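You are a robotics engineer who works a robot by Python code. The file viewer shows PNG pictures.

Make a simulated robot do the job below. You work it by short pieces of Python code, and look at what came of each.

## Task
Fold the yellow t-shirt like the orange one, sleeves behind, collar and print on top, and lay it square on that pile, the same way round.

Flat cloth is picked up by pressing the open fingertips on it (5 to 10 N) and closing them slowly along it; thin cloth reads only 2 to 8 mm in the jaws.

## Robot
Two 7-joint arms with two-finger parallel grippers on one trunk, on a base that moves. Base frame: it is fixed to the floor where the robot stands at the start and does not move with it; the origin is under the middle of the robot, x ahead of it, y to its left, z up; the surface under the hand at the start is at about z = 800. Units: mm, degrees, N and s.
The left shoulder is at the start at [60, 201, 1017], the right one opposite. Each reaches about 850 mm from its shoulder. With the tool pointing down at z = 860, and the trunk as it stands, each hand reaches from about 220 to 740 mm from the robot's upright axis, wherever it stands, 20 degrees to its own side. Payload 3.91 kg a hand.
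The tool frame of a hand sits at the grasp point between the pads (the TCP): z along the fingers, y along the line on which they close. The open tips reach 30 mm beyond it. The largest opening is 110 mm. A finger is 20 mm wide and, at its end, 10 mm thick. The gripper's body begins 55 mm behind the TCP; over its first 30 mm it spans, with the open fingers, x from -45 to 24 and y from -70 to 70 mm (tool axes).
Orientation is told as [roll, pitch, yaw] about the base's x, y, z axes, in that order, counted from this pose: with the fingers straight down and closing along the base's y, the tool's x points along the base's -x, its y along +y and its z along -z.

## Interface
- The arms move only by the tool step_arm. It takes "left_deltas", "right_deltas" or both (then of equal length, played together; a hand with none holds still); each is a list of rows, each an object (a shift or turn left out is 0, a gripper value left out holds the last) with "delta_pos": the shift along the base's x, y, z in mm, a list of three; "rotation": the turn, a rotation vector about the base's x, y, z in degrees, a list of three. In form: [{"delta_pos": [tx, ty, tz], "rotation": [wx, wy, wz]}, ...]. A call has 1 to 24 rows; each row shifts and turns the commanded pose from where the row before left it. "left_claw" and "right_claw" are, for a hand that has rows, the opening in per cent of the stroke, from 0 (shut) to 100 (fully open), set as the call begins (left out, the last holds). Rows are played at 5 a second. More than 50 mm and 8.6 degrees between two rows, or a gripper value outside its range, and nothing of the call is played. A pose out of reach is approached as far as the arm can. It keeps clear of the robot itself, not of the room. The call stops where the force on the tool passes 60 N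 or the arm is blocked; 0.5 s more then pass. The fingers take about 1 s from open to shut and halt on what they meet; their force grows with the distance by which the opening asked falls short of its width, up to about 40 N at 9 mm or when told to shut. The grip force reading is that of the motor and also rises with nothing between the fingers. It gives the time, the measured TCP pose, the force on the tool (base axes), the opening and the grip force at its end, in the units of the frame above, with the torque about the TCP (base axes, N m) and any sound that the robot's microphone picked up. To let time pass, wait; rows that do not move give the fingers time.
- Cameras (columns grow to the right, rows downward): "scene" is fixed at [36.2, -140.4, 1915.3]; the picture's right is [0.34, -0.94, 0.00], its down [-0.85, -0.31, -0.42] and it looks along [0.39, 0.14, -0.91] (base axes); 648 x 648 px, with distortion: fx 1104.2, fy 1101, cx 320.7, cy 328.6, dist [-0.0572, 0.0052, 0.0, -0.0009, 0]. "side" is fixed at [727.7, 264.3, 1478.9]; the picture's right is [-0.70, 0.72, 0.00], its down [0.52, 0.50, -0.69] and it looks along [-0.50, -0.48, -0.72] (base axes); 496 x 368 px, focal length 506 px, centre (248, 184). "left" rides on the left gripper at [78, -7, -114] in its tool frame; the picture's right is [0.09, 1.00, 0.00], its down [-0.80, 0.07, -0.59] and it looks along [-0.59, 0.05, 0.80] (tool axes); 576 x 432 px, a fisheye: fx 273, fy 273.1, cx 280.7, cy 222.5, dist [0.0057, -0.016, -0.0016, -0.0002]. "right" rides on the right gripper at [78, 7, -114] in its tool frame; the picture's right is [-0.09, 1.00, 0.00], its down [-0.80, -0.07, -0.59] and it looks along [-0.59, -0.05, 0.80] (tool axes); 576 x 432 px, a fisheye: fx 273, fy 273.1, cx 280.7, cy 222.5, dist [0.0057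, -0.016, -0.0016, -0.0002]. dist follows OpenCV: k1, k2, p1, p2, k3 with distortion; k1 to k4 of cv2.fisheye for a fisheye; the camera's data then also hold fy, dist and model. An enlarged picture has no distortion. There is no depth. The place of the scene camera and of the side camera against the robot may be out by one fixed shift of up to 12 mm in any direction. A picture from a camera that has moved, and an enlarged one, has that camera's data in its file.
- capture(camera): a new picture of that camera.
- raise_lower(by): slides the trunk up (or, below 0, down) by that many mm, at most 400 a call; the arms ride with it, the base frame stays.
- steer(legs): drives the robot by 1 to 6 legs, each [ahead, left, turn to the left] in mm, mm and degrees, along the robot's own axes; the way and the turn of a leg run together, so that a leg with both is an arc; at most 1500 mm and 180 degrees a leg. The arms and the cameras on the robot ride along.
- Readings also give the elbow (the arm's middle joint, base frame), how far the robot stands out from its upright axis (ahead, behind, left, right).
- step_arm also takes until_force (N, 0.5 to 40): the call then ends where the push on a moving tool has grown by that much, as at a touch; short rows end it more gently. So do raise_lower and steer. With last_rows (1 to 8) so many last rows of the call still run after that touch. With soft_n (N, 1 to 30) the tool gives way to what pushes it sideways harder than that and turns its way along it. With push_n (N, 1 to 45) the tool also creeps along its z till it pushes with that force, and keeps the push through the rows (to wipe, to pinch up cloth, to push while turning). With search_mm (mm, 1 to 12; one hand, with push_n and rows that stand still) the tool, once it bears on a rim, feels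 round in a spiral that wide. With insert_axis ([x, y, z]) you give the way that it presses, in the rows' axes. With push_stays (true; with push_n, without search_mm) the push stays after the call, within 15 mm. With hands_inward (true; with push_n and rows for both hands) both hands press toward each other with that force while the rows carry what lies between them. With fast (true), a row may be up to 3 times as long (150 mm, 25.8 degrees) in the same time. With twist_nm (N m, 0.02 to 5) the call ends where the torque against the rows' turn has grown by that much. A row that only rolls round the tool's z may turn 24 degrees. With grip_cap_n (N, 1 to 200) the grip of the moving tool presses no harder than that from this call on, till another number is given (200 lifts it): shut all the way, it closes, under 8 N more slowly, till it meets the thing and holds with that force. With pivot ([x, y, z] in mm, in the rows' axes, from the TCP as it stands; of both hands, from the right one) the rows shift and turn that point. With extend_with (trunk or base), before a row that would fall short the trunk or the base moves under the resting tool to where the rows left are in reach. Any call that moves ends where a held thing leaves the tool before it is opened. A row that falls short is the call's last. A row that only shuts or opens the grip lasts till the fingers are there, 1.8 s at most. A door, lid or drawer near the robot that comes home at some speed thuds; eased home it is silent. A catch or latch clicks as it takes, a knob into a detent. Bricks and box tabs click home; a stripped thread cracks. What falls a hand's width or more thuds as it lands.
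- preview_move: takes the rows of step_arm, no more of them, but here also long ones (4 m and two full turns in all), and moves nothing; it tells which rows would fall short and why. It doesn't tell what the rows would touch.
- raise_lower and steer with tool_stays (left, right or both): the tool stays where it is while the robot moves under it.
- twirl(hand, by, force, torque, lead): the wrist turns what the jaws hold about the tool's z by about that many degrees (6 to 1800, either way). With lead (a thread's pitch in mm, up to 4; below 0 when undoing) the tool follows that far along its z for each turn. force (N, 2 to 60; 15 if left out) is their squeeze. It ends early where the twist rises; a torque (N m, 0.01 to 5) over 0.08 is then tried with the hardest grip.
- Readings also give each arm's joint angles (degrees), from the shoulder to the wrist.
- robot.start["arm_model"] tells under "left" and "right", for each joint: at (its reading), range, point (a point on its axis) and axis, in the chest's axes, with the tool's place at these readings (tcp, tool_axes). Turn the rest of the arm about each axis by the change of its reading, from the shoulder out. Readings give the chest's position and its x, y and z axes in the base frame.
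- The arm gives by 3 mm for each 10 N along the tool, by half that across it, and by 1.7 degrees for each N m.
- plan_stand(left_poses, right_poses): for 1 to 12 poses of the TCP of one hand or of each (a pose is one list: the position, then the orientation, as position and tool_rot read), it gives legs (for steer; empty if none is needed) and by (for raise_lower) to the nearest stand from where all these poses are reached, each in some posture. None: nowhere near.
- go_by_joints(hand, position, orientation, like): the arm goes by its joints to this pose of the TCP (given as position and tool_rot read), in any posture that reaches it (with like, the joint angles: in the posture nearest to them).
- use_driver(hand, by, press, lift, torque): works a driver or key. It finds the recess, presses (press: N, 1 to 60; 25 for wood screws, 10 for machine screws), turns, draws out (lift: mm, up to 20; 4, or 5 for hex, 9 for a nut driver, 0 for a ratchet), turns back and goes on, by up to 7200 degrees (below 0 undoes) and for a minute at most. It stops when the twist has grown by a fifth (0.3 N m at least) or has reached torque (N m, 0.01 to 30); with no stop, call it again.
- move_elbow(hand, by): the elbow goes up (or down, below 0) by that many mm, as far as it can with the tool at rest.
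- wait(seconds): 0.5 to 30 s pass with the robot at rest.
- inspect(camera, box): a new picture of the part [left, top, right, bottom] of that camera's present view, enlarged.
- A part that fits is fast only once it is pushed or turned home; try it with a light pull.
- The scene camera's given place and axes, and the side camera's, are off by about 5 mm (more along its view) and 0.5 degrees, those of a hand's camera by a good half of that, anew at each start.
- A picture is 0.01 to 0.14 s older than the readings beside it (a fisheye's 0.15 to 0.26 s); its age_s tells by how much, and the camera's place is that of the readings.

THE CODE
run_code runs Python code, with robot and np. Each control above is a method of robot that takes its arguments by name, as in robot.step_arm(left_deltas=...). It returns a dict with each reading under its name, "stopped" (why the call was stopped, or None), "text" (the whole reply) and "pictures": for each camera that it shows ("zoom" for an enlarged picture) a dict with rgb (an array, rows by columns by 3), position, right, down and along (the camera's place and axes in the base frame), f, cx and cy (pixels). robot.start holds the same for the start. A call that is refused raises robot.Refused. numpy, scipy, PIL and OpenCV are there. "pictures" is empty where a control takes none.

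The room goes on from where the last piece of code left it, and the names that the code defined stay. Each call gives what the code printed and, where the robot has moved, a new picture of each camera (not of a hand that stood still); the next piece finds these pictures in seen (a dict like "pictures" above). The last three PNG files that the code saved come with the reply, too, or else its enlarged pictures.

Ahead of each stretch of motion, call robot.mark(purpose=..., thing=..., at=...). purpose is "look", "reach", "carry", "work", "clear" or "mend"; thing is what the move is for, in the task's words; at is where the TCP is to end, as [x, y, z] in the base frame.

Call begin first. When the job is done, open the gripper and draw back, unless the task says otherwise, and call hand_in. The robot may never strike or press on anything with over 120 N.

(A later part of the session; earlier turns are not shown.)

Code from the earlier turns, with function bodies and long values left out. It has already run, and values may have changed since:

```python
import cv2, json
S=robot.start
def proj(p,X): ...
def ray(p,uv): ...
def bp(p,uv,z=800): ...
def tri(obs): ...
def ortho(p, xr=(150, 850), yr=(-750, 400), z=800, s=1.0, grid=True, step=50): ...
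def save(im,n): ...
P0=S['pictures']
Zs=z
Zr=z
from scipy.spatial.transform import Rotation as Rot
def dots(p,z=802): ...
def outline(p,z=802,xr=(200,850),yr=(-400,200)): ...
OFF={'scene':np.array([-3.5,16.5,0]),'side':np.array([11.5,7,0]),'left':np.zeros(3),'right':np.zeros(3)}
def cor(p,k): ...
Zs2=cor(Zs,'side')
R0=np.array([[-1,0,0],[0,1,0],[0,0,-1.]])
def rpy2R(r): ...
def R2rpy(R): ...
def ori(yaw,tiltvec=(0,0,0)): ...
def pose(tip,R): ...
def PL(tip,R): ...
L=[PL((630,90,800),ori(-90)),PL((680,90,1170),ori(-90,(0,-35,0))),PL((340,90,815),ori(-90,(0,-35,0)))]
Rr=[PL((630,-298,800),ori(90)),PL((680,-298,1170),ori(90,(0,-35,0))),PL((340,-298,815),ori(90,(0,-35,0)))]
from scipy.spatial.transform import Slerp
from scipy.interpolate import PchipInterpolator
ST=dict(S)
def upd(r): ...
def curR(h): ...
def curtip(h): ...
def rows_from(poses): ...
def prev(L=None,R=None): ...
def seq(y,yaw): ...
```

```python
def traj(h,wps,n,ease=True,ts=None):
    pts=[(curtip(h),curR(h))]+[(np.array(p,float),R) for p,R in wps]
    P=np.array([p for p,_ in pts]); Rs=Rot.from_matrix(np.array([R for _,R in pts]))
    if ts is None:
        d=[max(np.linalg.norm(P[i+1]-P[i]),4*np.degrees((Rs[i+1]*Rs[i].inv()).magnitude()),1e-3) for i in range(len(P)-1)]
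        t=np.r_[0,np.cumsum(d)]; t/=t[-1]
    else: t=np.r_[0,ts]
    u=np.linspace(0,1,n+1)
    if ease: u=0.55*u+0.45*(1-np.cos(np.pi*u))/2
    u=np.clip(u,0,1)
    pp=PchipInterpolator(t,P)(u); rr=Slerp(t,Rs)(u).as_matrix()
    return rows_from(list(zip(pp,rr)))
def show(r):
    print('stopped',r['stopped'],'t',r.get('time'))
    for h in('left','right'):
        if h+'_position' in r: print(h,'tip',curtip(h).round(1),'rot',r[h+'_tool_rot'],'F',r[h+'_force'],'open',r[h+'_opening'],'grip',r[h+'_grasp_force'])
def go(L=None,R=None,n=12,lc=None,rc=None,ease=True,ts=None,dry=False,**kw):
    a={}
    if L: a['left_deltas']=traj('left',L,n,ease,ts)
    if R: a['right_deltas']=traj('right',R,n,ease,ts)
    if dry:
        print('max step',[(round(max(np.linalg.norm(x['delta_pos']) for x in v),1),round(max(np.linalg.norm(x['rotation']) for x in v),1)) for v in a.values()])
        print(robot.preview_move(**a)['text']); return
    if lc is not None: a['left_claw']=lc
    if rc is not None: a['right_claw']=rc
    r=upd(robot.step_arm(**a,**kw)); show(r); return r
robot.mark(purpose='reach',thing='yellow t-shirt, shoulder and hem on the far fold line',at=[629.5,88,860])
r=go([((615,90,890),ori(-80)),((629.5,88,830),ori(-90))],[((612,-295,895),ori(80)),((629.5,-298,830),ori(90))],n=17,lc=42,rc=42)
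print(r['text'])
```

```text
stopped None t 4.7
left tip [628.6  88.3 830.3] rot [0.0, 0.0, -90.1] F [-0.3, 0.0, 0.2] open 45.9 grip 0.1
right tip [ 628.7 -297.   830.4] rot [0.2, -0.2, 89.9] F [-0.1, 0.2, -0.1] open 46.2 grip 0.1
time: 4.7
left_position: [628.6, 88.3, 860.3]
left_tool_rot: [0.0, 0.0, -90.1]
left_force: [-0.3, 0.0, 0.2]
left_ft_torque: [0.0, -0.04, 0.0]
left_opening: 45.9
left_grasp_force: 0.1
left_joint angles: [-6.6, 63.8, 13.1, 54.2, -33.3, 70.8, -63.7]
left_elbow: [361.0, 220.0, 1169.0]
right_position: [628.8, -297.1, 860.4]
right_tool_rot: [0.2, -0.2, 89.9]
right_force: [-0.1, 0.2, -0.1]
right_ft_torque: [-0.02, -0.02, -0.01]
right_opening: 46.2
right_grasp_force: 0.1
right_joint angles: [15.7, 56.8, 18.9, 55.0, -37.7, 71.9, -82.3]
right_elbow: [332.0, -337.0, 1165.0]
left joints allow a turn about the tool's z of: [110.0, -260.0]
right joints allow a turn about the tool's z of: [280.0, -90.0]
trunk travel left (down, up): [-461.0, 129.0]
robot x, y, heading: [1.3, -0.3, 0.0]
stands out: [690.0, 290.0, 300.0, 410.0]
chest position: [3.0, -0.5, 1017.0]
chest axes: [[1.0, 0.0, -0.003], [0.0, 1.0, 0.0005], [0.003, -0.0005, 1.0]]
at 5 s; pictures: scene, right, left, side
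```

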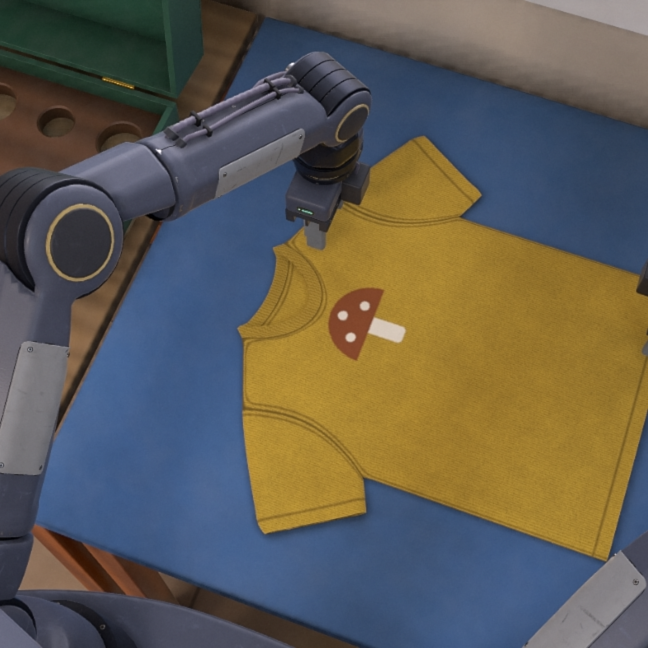

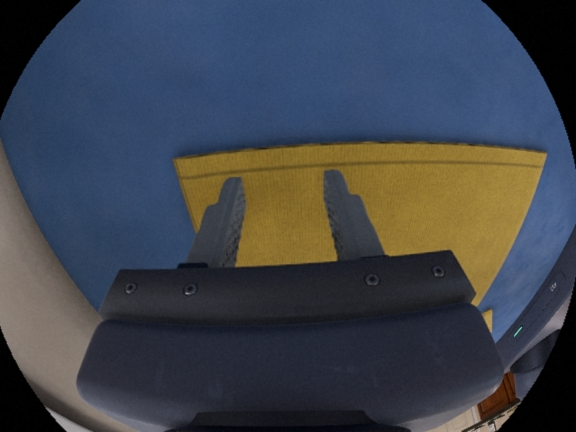

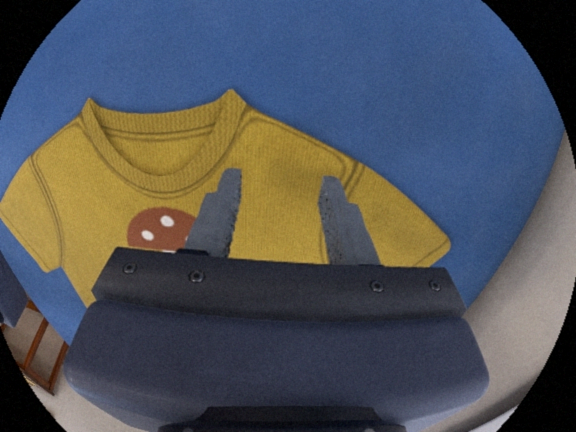

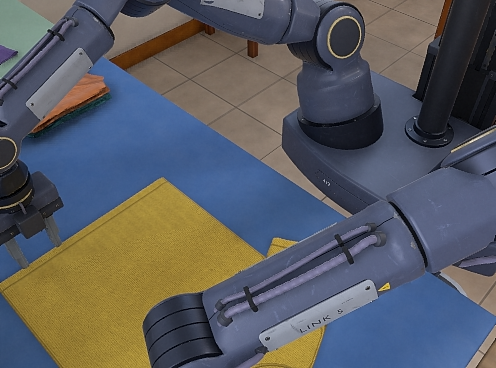

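```python
save(ortho(seen['left'],xr=(430,830),yr=(-50,200),z=802,s=2.5),'o1.png'); save(ortho(seen['right'],xr=(350,750),yr=(-400,-200),z=802,s=2.5),'o2.png')
z=robot.inspect(camera='right',box=[200,110,380,220])['pictures']['zoom']; save(z['rgb'],'o3.png')
```

```text
at 5 s; pictures: o1.png, o2.png, o3.png
```

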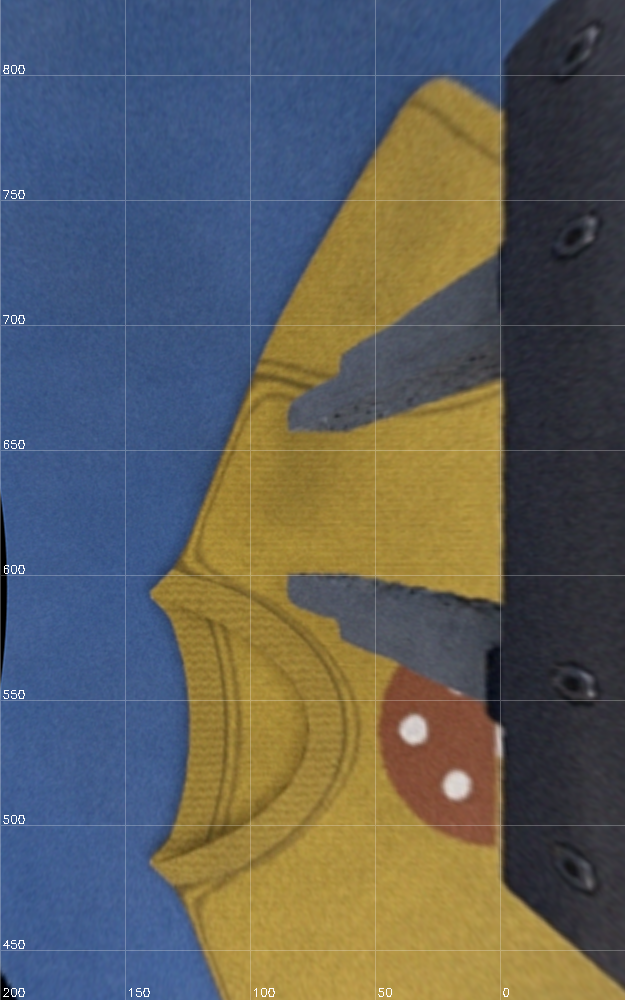

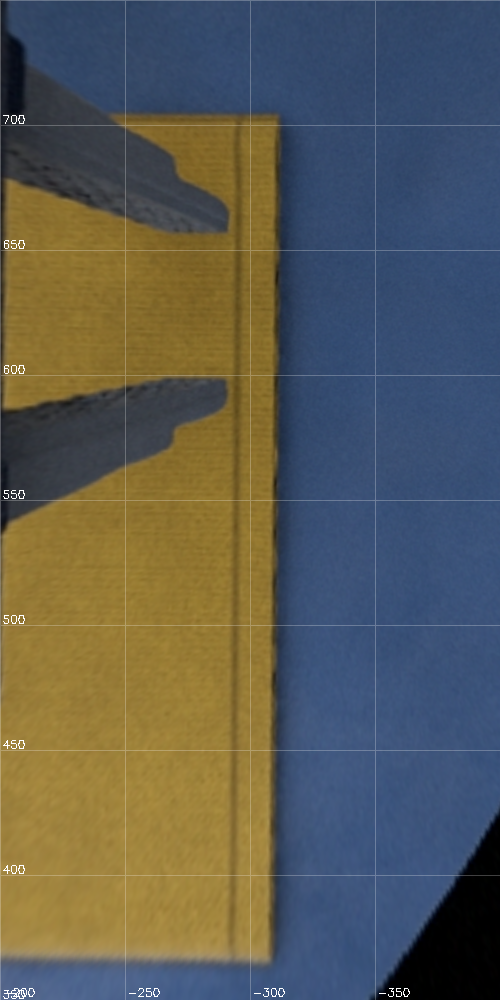

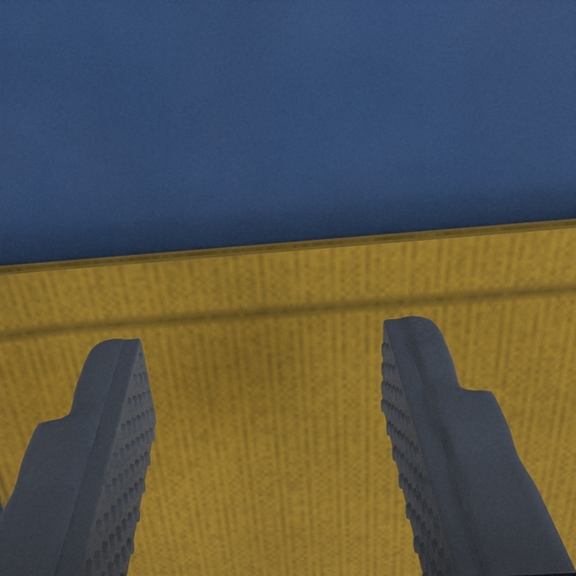

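```python
robot.mark(purpose='reach',thing='yellow t-shirt, press the fingertips on it',at=[630,88,832])
r=go([((630,88,798),ori(-90))],[((630,-297,798),ori(90))],n=8,ease=False,until_force=3)
Z=[{'delta_pos':[0,0,0]}]
r=upd(robot.step_arm(left_deltas=Z*3,right_deltas=Z*3,push_n=7)); show(r); print(r['text'])
```

```text
stopped stopped in row 8 (right hand): the force on the tool changed by as much as was asked; the commanded pose now lies on the row's line, as far along as the tool got t 6.9
left tip [629.7  88.  802.6] rot [-0.1, 0.0, -90.1] F [0.3, 0.1, 1.4] open 45.9 grip 0.0
right tip [ 629.  -297.   802.7] rot [0.2, -0.2, 89.9] F [0.5, -0.3, 1.8] open 46.2 grip 0.2
stopped None t 7.8
left tip [629.8  87.9 801.9] rot [0.0, -0.1, -90.1] F [0.5, 0.2, 8.5] open 45.9 grip 0.0
right tip [ 629.1 -297.2  802.2] rot [0.0, 0.3, 89.9] F [0.1, -0.5, 5.8] open 46.2 grip 0.0
time: 7.8
left_position: [629.8, 88.0, 831.9]
left_tool_rot: [0.0, -0.1, -90.1]
left_force: [0.5, 0.2, 8.5]
left_mean force: [0.74, 0.02, 4.56]
left_ft_torque: [-0.02, 0.1, 0.0]
left_opening: 45.9
left_grasp_force: 0.0
left_joint angles: [-5.9, 66.5, 12.4, 54.2, -33.7, 67.9, -63.6]
left_elbow: [368.0, 218.0, 1155.0]
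right_position: [629.1, -297.0, 832.2]
right_tool_rot: [0.0, 0.3, 89.9]
right_force: [0.1, -0.5, 5.8]
right_mean force: [-0.11, -0.08, 4.61]
right_ft_torque: [-0.05, 0.02, 0.0]
right_opening: 46.2
right_grasp_force: 0.0
right_joint angles: [16.1, 59.2, 17.9, 55.6, -38.5, 68.6, -81.7]
right_elbow: [339.0, -336.0, 1151.9]
left joints allow a turn about the tool's z of: [120.0, -260.0]
right joints allow a turn about the tool's z of: [280.0, -90.0]
trunk travel left (down, up): [-461.0, 129.0]
robot x, y, heading: [1.3, -0.3, 0.0]
stands out: [690.0, 290.0, 290.0, 410.0]
chest position: [2.3, -0.5, 1017.2]
chest axes: [[1.0, 0.0, -0.0022], [0.0, 1.0, 0.0005], [0.0022, -0.0005, 1.0]]
at 8 s; pictures: scene, right, left, side
```

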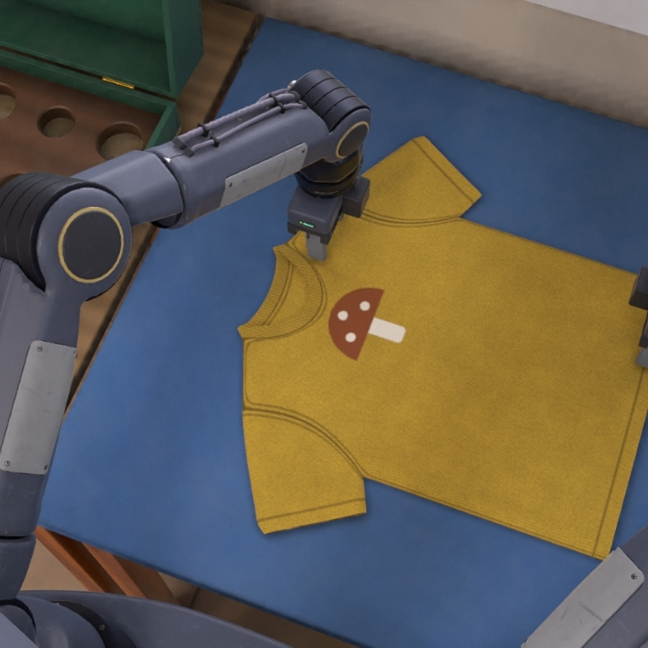

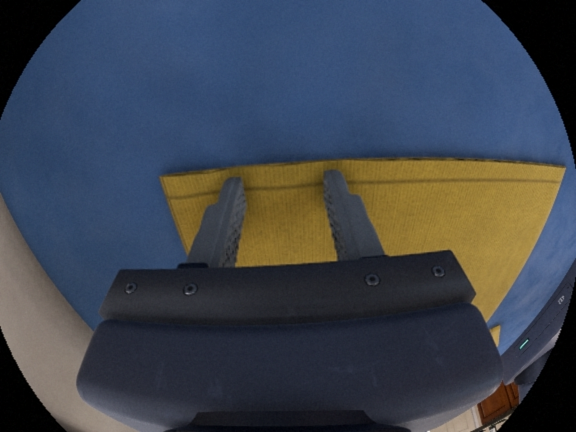

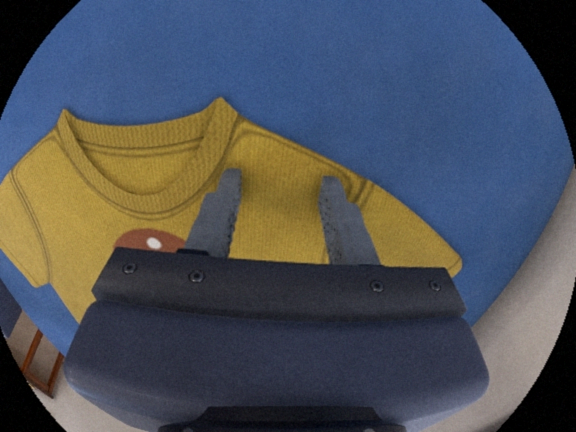

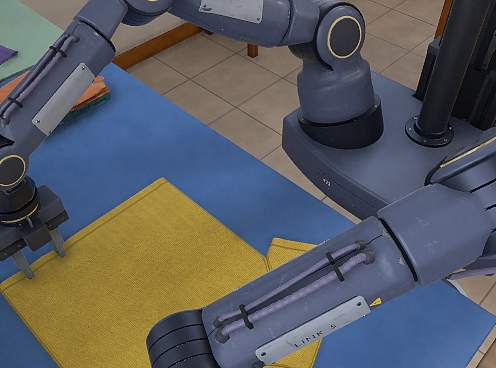

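```python
robot.mark(purpose='work',thing='pinch the yellow t-shirt',at=[630,88,832])
for c in (32,22,12,0):
    r=upd(robot.step_arm(left_deltas=Z*(1 if c else 3),right_deltas=Z*(1 if c else 3),left_claw=c,right_claw=c,push_n=7)); show(r)
a=robot.inspect(camera='right',box=[200,110,380,220])['pictures']['zoom']['rgb']
b=robot.inspect(camera='left',box=[200,110,380,220])['pictures']['zoom']['rgb']
save(np.hstack([b,a]),'o1.png')
```

```text
stopped None t 8.8
left tip [629.5  87.8 801.9] rot [-0.1, -0.2, -90.1] F [-0.3, 0.0, 7.2] open 33.3 grip 0.7
right tip [ 629.2 -296.9  802.1] rot [0.0, 0.3, 90.0] F [-1.0, 0.6, 6.5] open 33.7 grip 0.1
stopped None t 9.6
left tip [629.9  87.9 802. ] rot [-0.1, -0.2, -90.1] F [-0.6, -0.2, 6.7] open 23.7 grip 1.0
right tip [ 629.4 -296.9  802.2] rot [0.0, 0.2, 90.0] F [-0.5, 0.4, 6.4] open 23.7 grip 0.8
stopped None t 10.6
left tip [629.4  87.6 802. ] rot [-0.1, -0.3, -90.0] F [-0.1, 0.1, 7.2] open 11.1 grip 0.9
right tip [ 629.8 -296.5  802.2] rot [0.0, 0.1, 90.0] F [-0.9, 1.0, 6.3] open 11.5 grip 1.7
stopped None t 16.4
left tip [629.7  87.7 802.1] rot [0.2, -0.3, -90.1] F [-1.1, -0.6, 5.4] open 3.7 grip 40.0
right tip [ 630.  -296.6  802.2] rot [-0.1, 0.0, 90.0] F [-1.0, 1.1, 8.3] open 4.1 grip 12.3
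at 16 s; pictures: scene, right, left, side, o1.png
```

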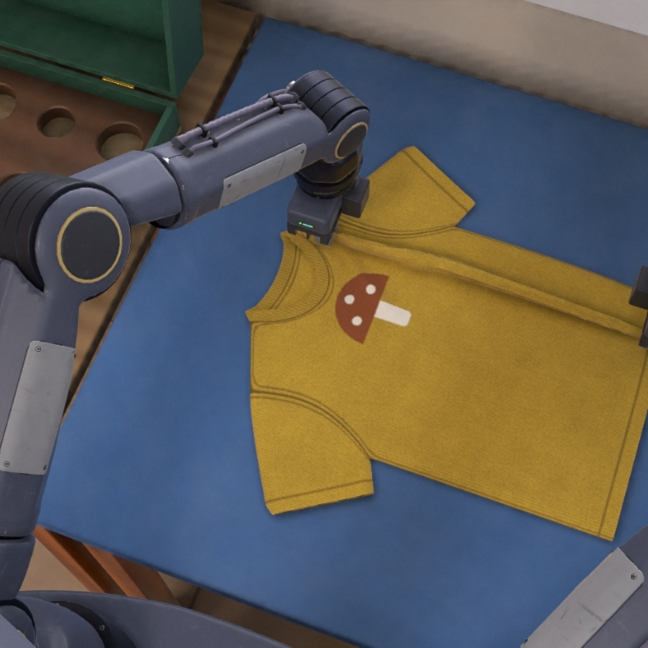

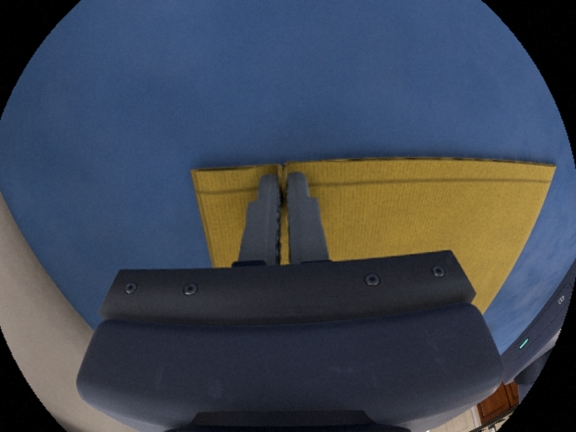

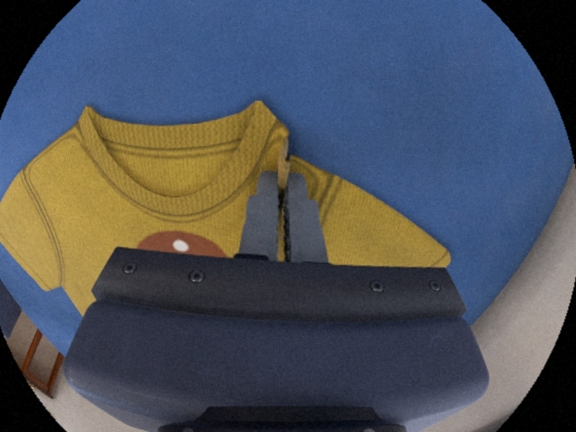

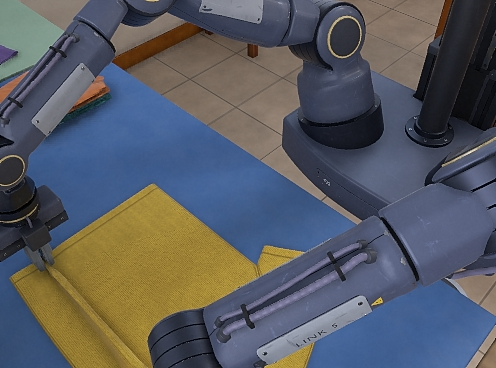

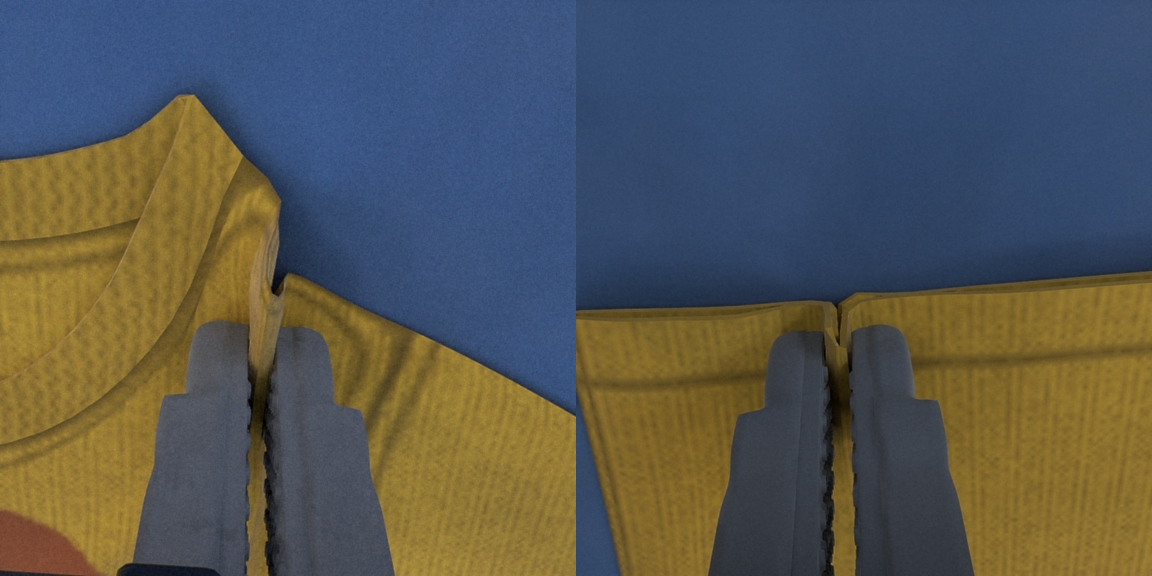

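```python
robot.mark(purpose='work',thing='lift the yellow t-shirt by its fold line to turn it over',at=[712,88,1180])
def both(wp,yl=88,yr=-297.5):
    return dict(L=[((x,yl,z),ori(-90,(0,-t,0))) for x,z,t in wp],R=[((x,yr,z),ori(90,(0,-t,0))) for x,z,t in wp])
wp=[(632,860,3),(660,1010,22),(735,1160,48)]
go(**both(wp),n=22,dry=True)
r=go(**both(wp),n=22)
```

```text
max step [(np.float64(20.8), np.float64(3.3)), (np.float64(20.8), np.float64(3.3))]
every row is in reach
stopped None t 21.3
left tip [ 735.1   88.6 1157.5] rot [47.7, 0.1, -89.9] F [0.4, 0.0, 0.1] open 3.7 grip 40.1
right tip [ 734.4 -298.  1156.8] rot [-48.1, 0.2, 90.2] F [0.5, 1.1, 0.5] open 4.1 grip 11.9
at 21 s; pictures: scene, right, left, side
```

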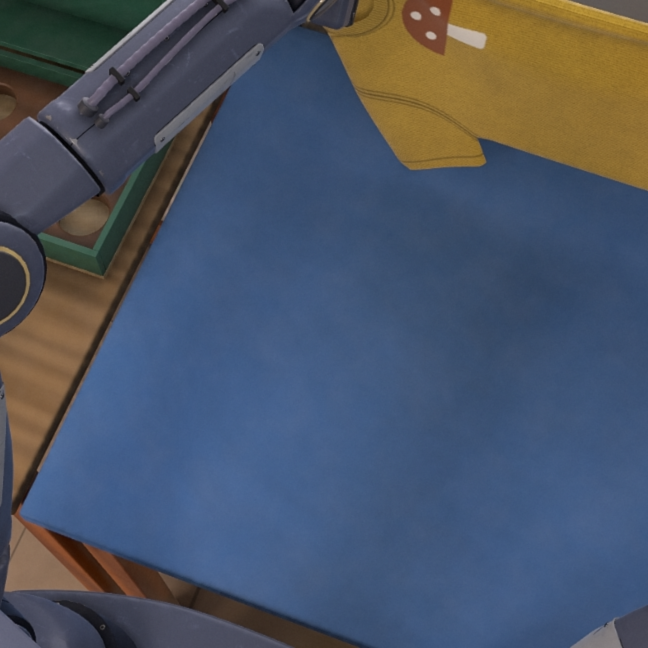

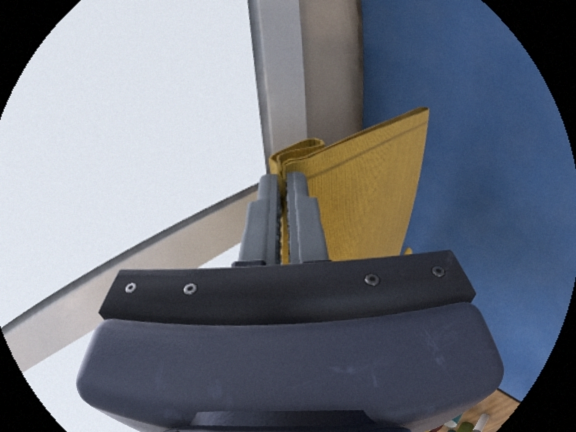

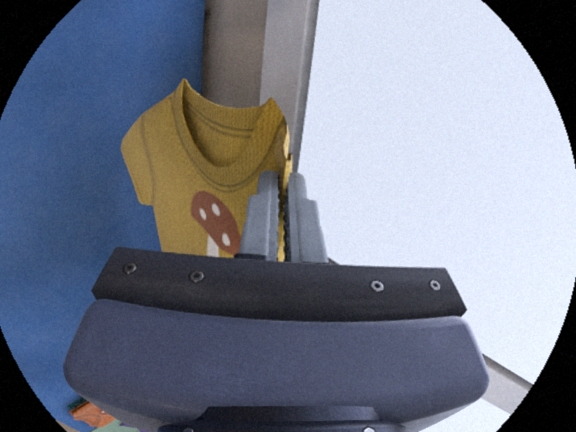

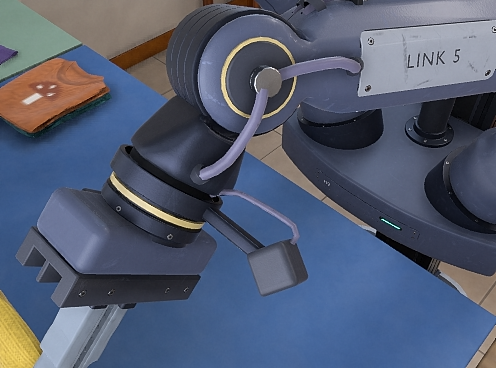

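```python
robot.mark(purpose='work',thing='lay the yellow t-shirt face down with the first side folded',at=[353,88,838])
wp=[(690,1122,46),(545,975,40),(410,842,32),(368,812,30)]
go(**both(wp),n=24,dry=True)
r=go(**both(wp),n=24)
```

```text
max step [(np.float64(26.0), np.float64(1.1)), (np.float64(26.0), np.float64(1.1))]
every row is in reach
stopped None t 26.7
left tip [368.   87.1 812. ] rot [30.1, -0.2, -89.9] F [0.4, 0.0, 0.2] open 3.3 grip 40.6
right tip [ 368.3 -297.8  812.2] rot [-29.9, -0.1, 89.7] F [0.4, 0.8, 1.0] open 4.1 grip 11.8
at 27 s; pictures: scene, right, left, side
```

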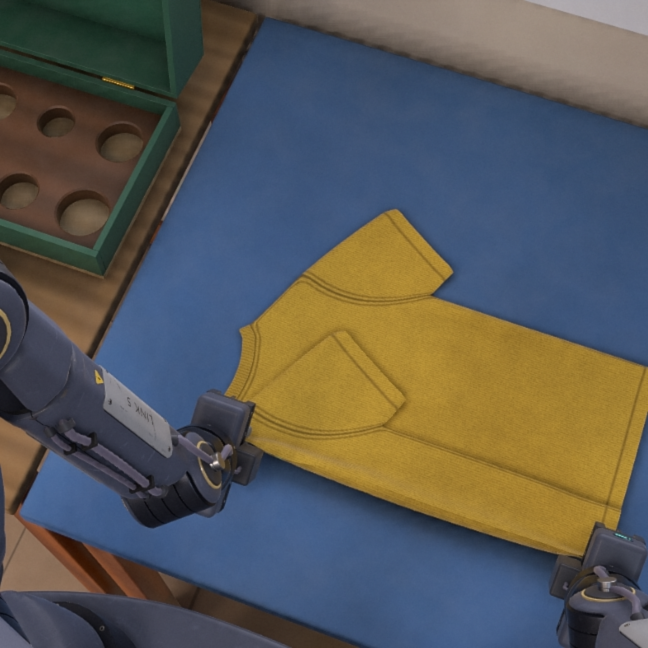

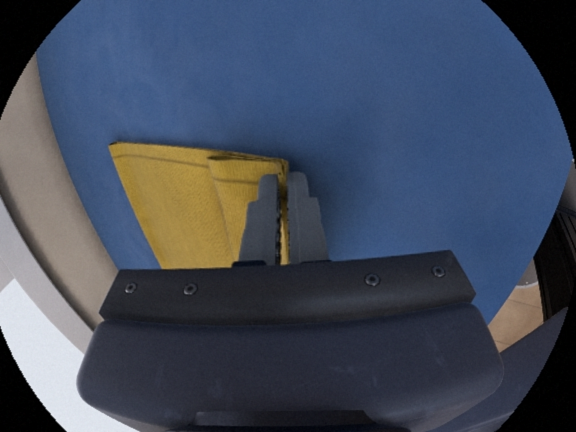

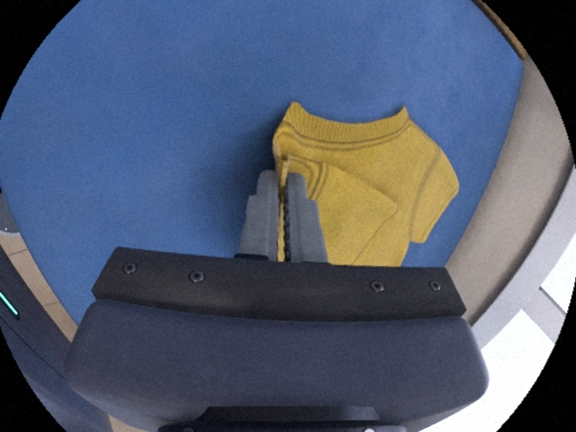

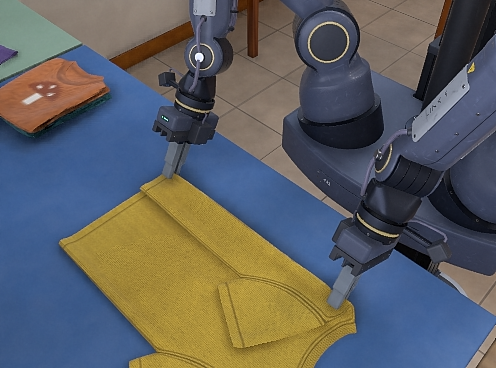

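```python
robot.mark(purpose='clear',thing='yellow t-shirt',at=[325,88,900])
r=go(**both([(366,815,30)]),n=3,lc=22,rc=22,ease=False)
r=go(**both([(345,835,28),(340,880,20)]),n=6)
def pics(xr=(250,750),yr=(-400,200),z=805,s=1.6):
    save(ortho(cor(robot.capture(camera='scene')['pictures']['scene'],'scene'),xr=xr,yr=yr,z=z,s=s),'o1.png')
    save(ortho(cor(robot.capture(camera='side')['pictures']['side'],'side'),xr=xr,yr=yr,z=z,s=s),'o2.png')
pics()
```

```text
stopped None t 27.7
left tip [366.2  88.8 815. ] rot [29.9, 0.3, -89.9] F [0.4, 0.2, 0.1] open 24.4 grip 0.2
right tip [ 365.5 -297.5  814.8] rot [-29.9, -0.1, 90.2] F [0.2, 0.5, 0.5] open 24.1 grip 0.1
stopped None t 30.5
left tip [339.5  88.3 879.6] rot [20.1, -0.1, -89.9] F [0.0, 0.3, 0.3] open 24.4 grip 0.0
right tip [ 340.5 -297.9  879.6] rot [-20.2, 0.4, 89.8] F [0.2, 0.4, 0.3] open 24.1 grip 0.0
at 31 s; pictures: scene, right, left, side, o1.png, o2.png
```

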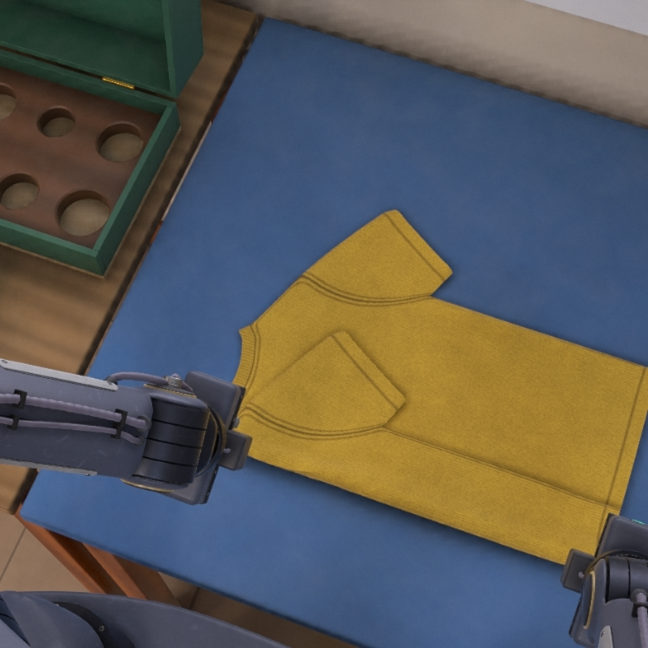

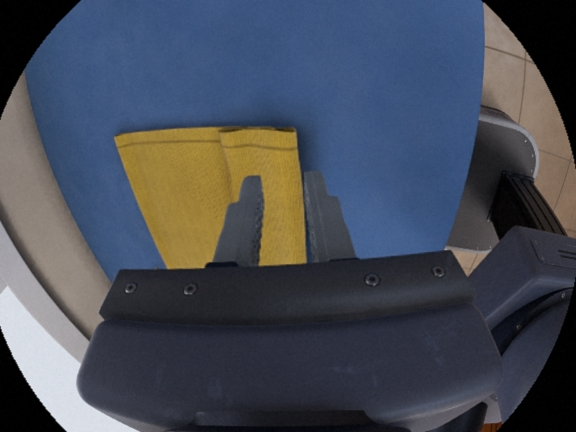

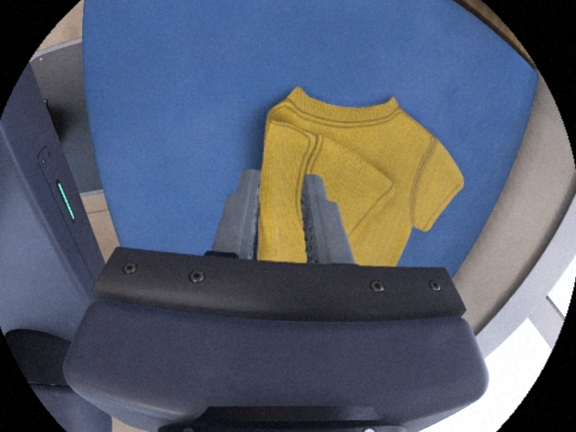

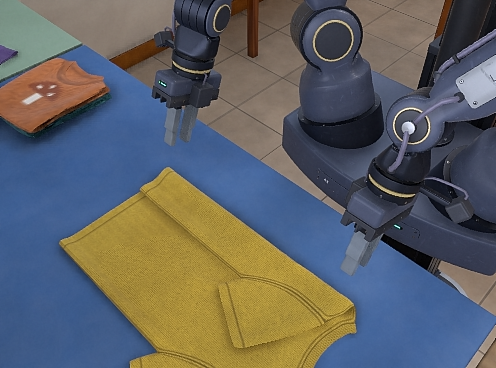

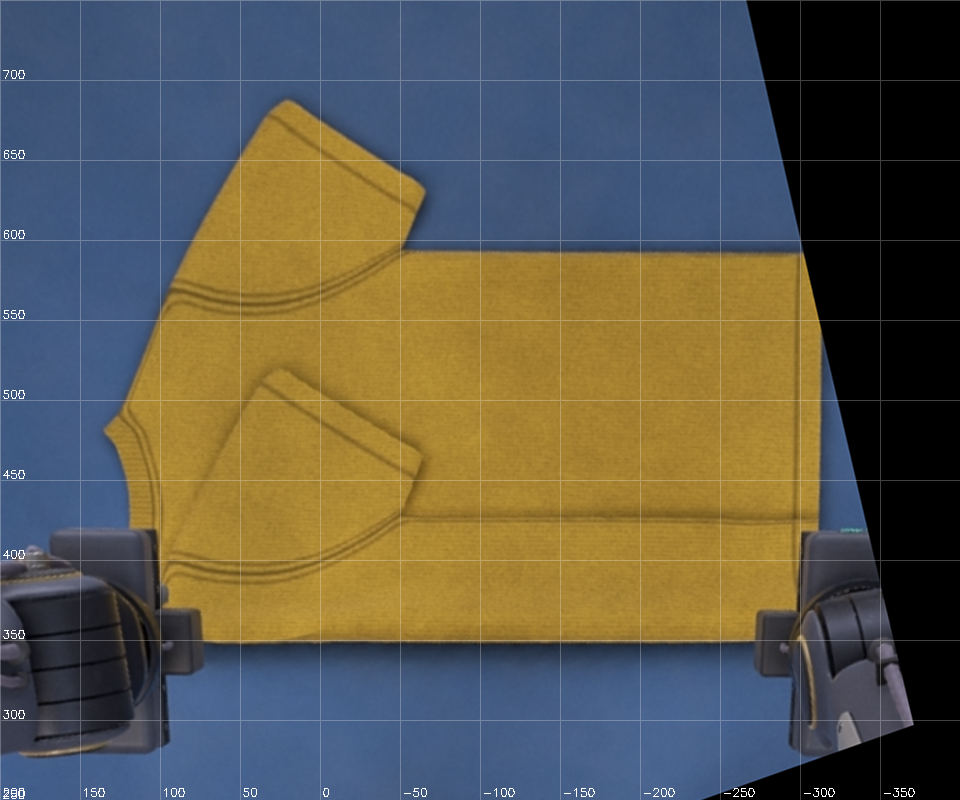

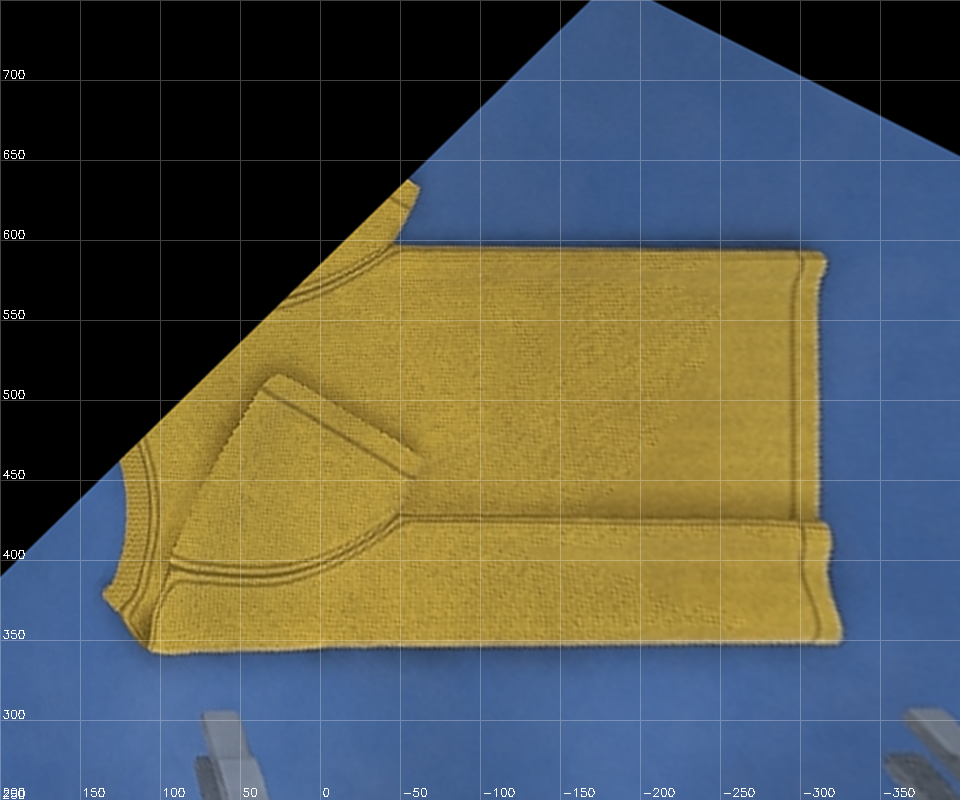

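```python
robot.mark(purpose='reach',thing='yellow t-shirt, far sleeve and hem corner',at=[660,15,855])
kw=dict(L=[((560,38,872),ori(-90,(0,-6,0))),((660,15,825),ori(-90))],R=[((500,-298,868),ori(90,(0,-6,0))),((573,-298,825),ori(90))])
go(**kw,n=13,dry=True)
r=go(**kw,n=13,lc=29,rc=25)
save(ortho(seen['left'],xr=(480,730),yr=(-80,170),z=805,s=3),'o1.png'); save(ortho(seen['right'],xr=(400,650),yr=(-400,-200),z=805,s=3),'o2.png')
```

```text
max step [(np.float64(32.9), np.float64(2.0)), (np.float64(23.8), np.float64(2.1))]
every row is in reach
stopped None t 33.7
left tip [660.7  14.5 824.6] rot [0.0, 0.0, -90.2] F [0.0, 0.0, 0.3] open 31.4 grip 0.0
right tip [ 572.5 -297.9  824.4] rot [0.3, 0.0, 90.0] F [-0.2, 0.1, 0.2] open 27.8 grip 0.1
at 34 s; pictures: scene, right, left, side, o1.png, o2.png
```

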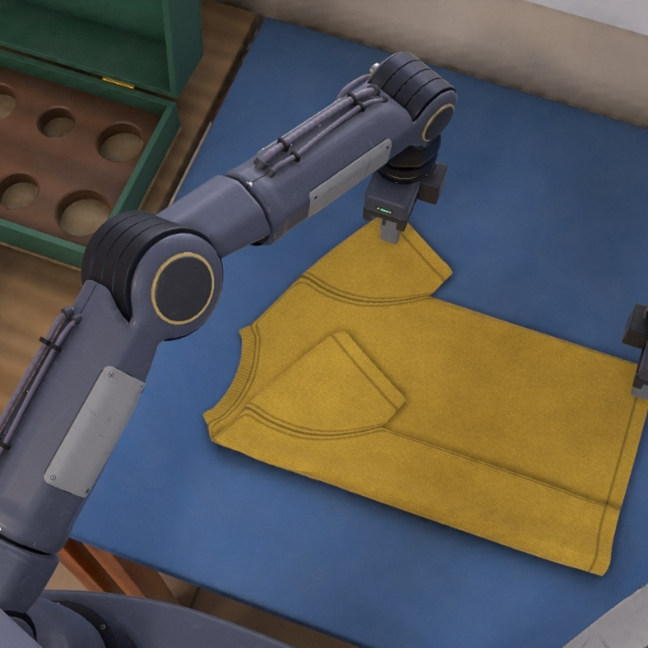

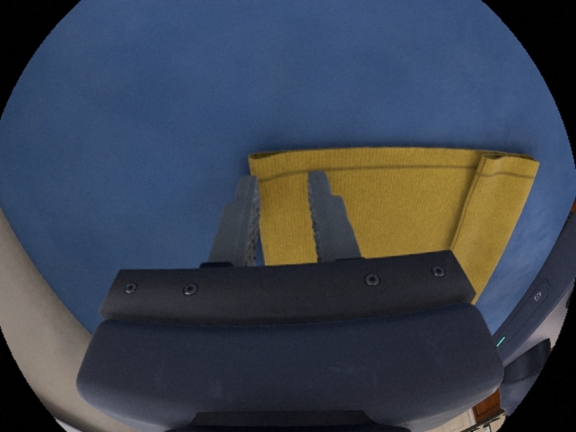

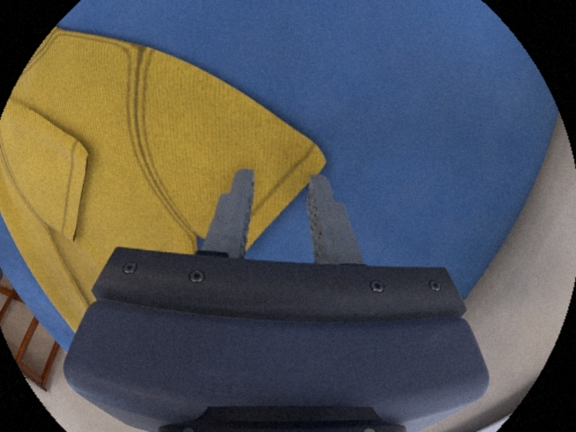

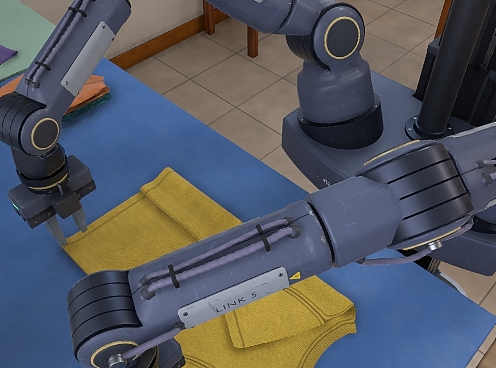

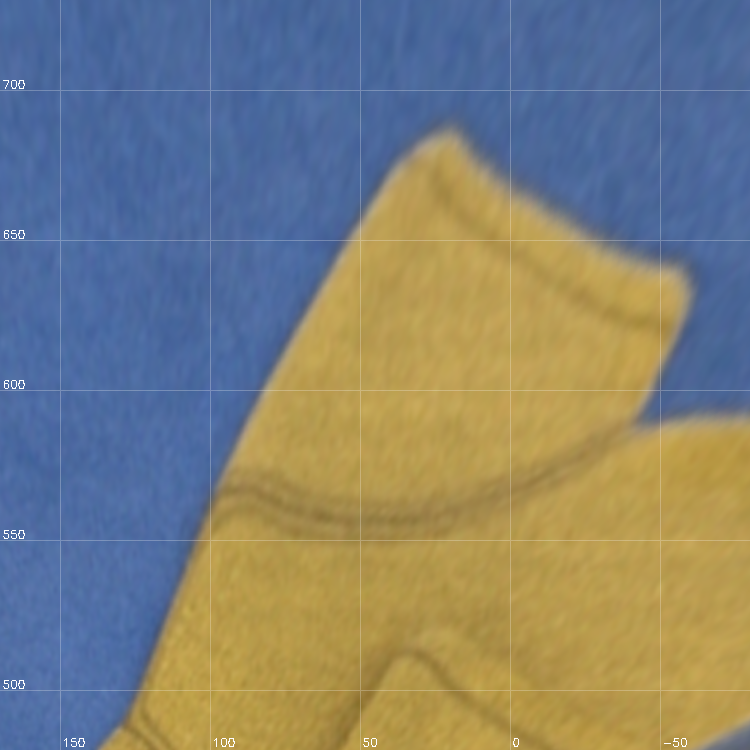

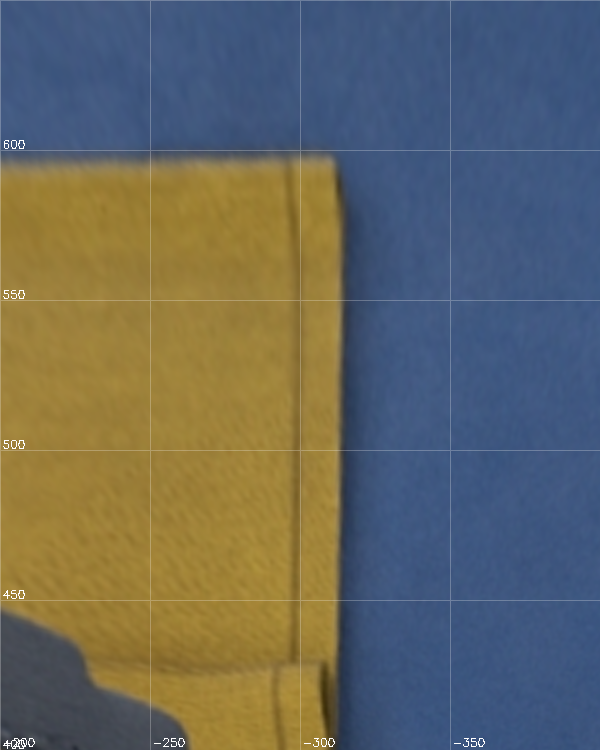

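```python
def foot(im,h,xr,yr,s,op=None,tip=None,R=None):
    tip=curtip(h) if tip is None else np.array(tip,float); R=curR(h) if R is None else R; op=ST[h+'_opening'] if op is None else op
    for sg in(1,-1):
        c=[tip+R[:,0]*a+R[:,1]*sg*b for a,b in[(-10,op/2),(10,op/2),(10,op/2+10),(-10,op/2+10)]]
        pts=np.array([[(yr[1]-p[1])*s,(xr[1]-p[0])*s] for p in c]).astype(np.int32)
        cv2.polylines(im,[pts],True,(255,0,0),1)
    return im
xr,yr=(520,720),(-80,120); a=foot(ortho(seen['left'],xr=xr,yr=yr,z=806,s=3),'left',xr,yr,3)
xr,yr=(450,650),(-400,-200); b=foot(ortho(seen['right'],xr=xr,yr=yr,z=806,s=3),'right',xr,yr,3)
save(np.hstack([a,b]),'o1.png')
```

```text
at 34 s; pictures: o1.png
```

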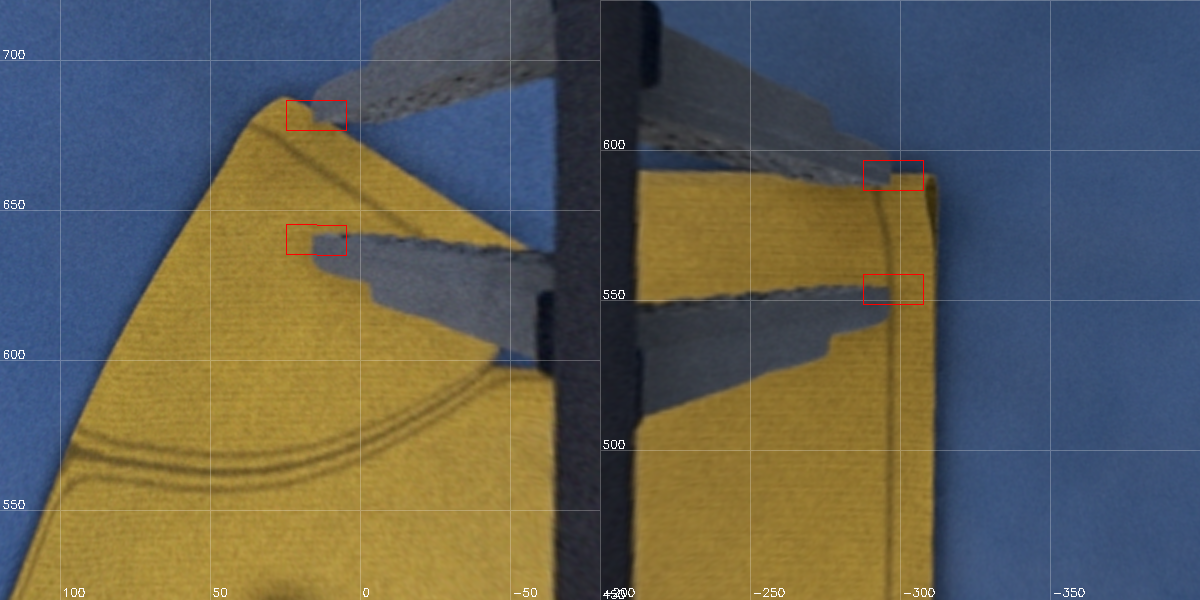

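```python
robot.mark(purpose='reach',thing='yellow t-shirt, press on sleeve tip and hem corner',at=[657,22,832])
r=go([((657,22,812),ori(-90)),((657,22,799),ori(-90))],[((569,-297,812),ori(90)),((569,-297,799),ori(90))],n=6,ease=False,until_force=3)
r=upd(robot.step_arm(left_deltas=Z*3,right_deltas=Z*3,push_n=7)); show(r)
robot.mark(purpose='work',thing='pinch the yellow t-shirt',at=[657,22,832])
for c in (19,10,0):
    r=upd(robot.step_arm(left_deltas=Z*(1 if c else 2),right_deltas=Z*(1 if c else 2),left_claw=c,right_claw=c,push_n=7)); show(r)
def zooms(n='o3.png',box=[200,110,380,220]):
    a=robot.inspect(camera='right',box=box)['pictures']['zoom']['rgb']
    b=robot.inspect(camera='left',box=box)['pictures']['zoom']['rgb']
    save(np.hstack([b,a]),n)
pics(); zooms()
```

```text
stopped stopped in row 6 (right hand): the force on the tool changed by as much as was asked; the commanded pose now lies on the row's line, as far along as the tool got t 35.7
left tip [656.7  21.9 802.8] rot [0.1, 0.0, -90.1] F [0.5, 0.1, 1.1] open 31.4 grip 0.0
right tip [ 569.1 -297.2  802.7] rot [-0.2, -0.2, 90.0] F [0.3, 0.0, 1.8] open 27.8 grip 0.0
stopped None t 36.4
left tip [656.8  21.7 802.1] rot [0.2, -0.1, -90.1] F [-0.2, 0.1, 6.0] open 31.4 grip 0.1
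right tip [ 569.2 -297.2  802.2] rot [-0.2, -0.2, 90.0] F [0.4, -0.1, 6.1] open 27.8 grip 0.0
stopped None t 37.2
left tip [656.9  21.6 802.1] rot [0.3, -0.1, -89.6] F [-0.3, 0.0, 6.6] open 19.2 grip 0.6
right tip [ 569.3 -297.   802.2] rot [-0.1, -0.1, 90.0] F [-0.4, -0.1, 7.4] open 20.4 grip 1.5
stopped None t 38.6
left tip [656.8  21.6 802.2] rot [0.1, 0.0, -90.0] F [0.3, -0.6, 6.0] open 13.3 grip 0.1
right tip [ 569.6 -296.8  802.3] rot [-0.1, -0.1, 90.0] F [-0.4, -0.1, 5.4] open 10.7 grip 0.7
stopped None t 44.0
left tip [656.8  21.6 802.1] rot [0.2, -0.1, -89.9] F [-0.7, 0.2, 7.3] open 2.6 grip 4.5
right tip [ 569.2 -296.6  802.2] rot [-0.1, -0.1, 90.0] F [-0.4, -0.1, 7.0] open 2.6 grip 5.9
at 44 s; pictures: scene, right, left, side, o1.png, o2.png, o3.png
```

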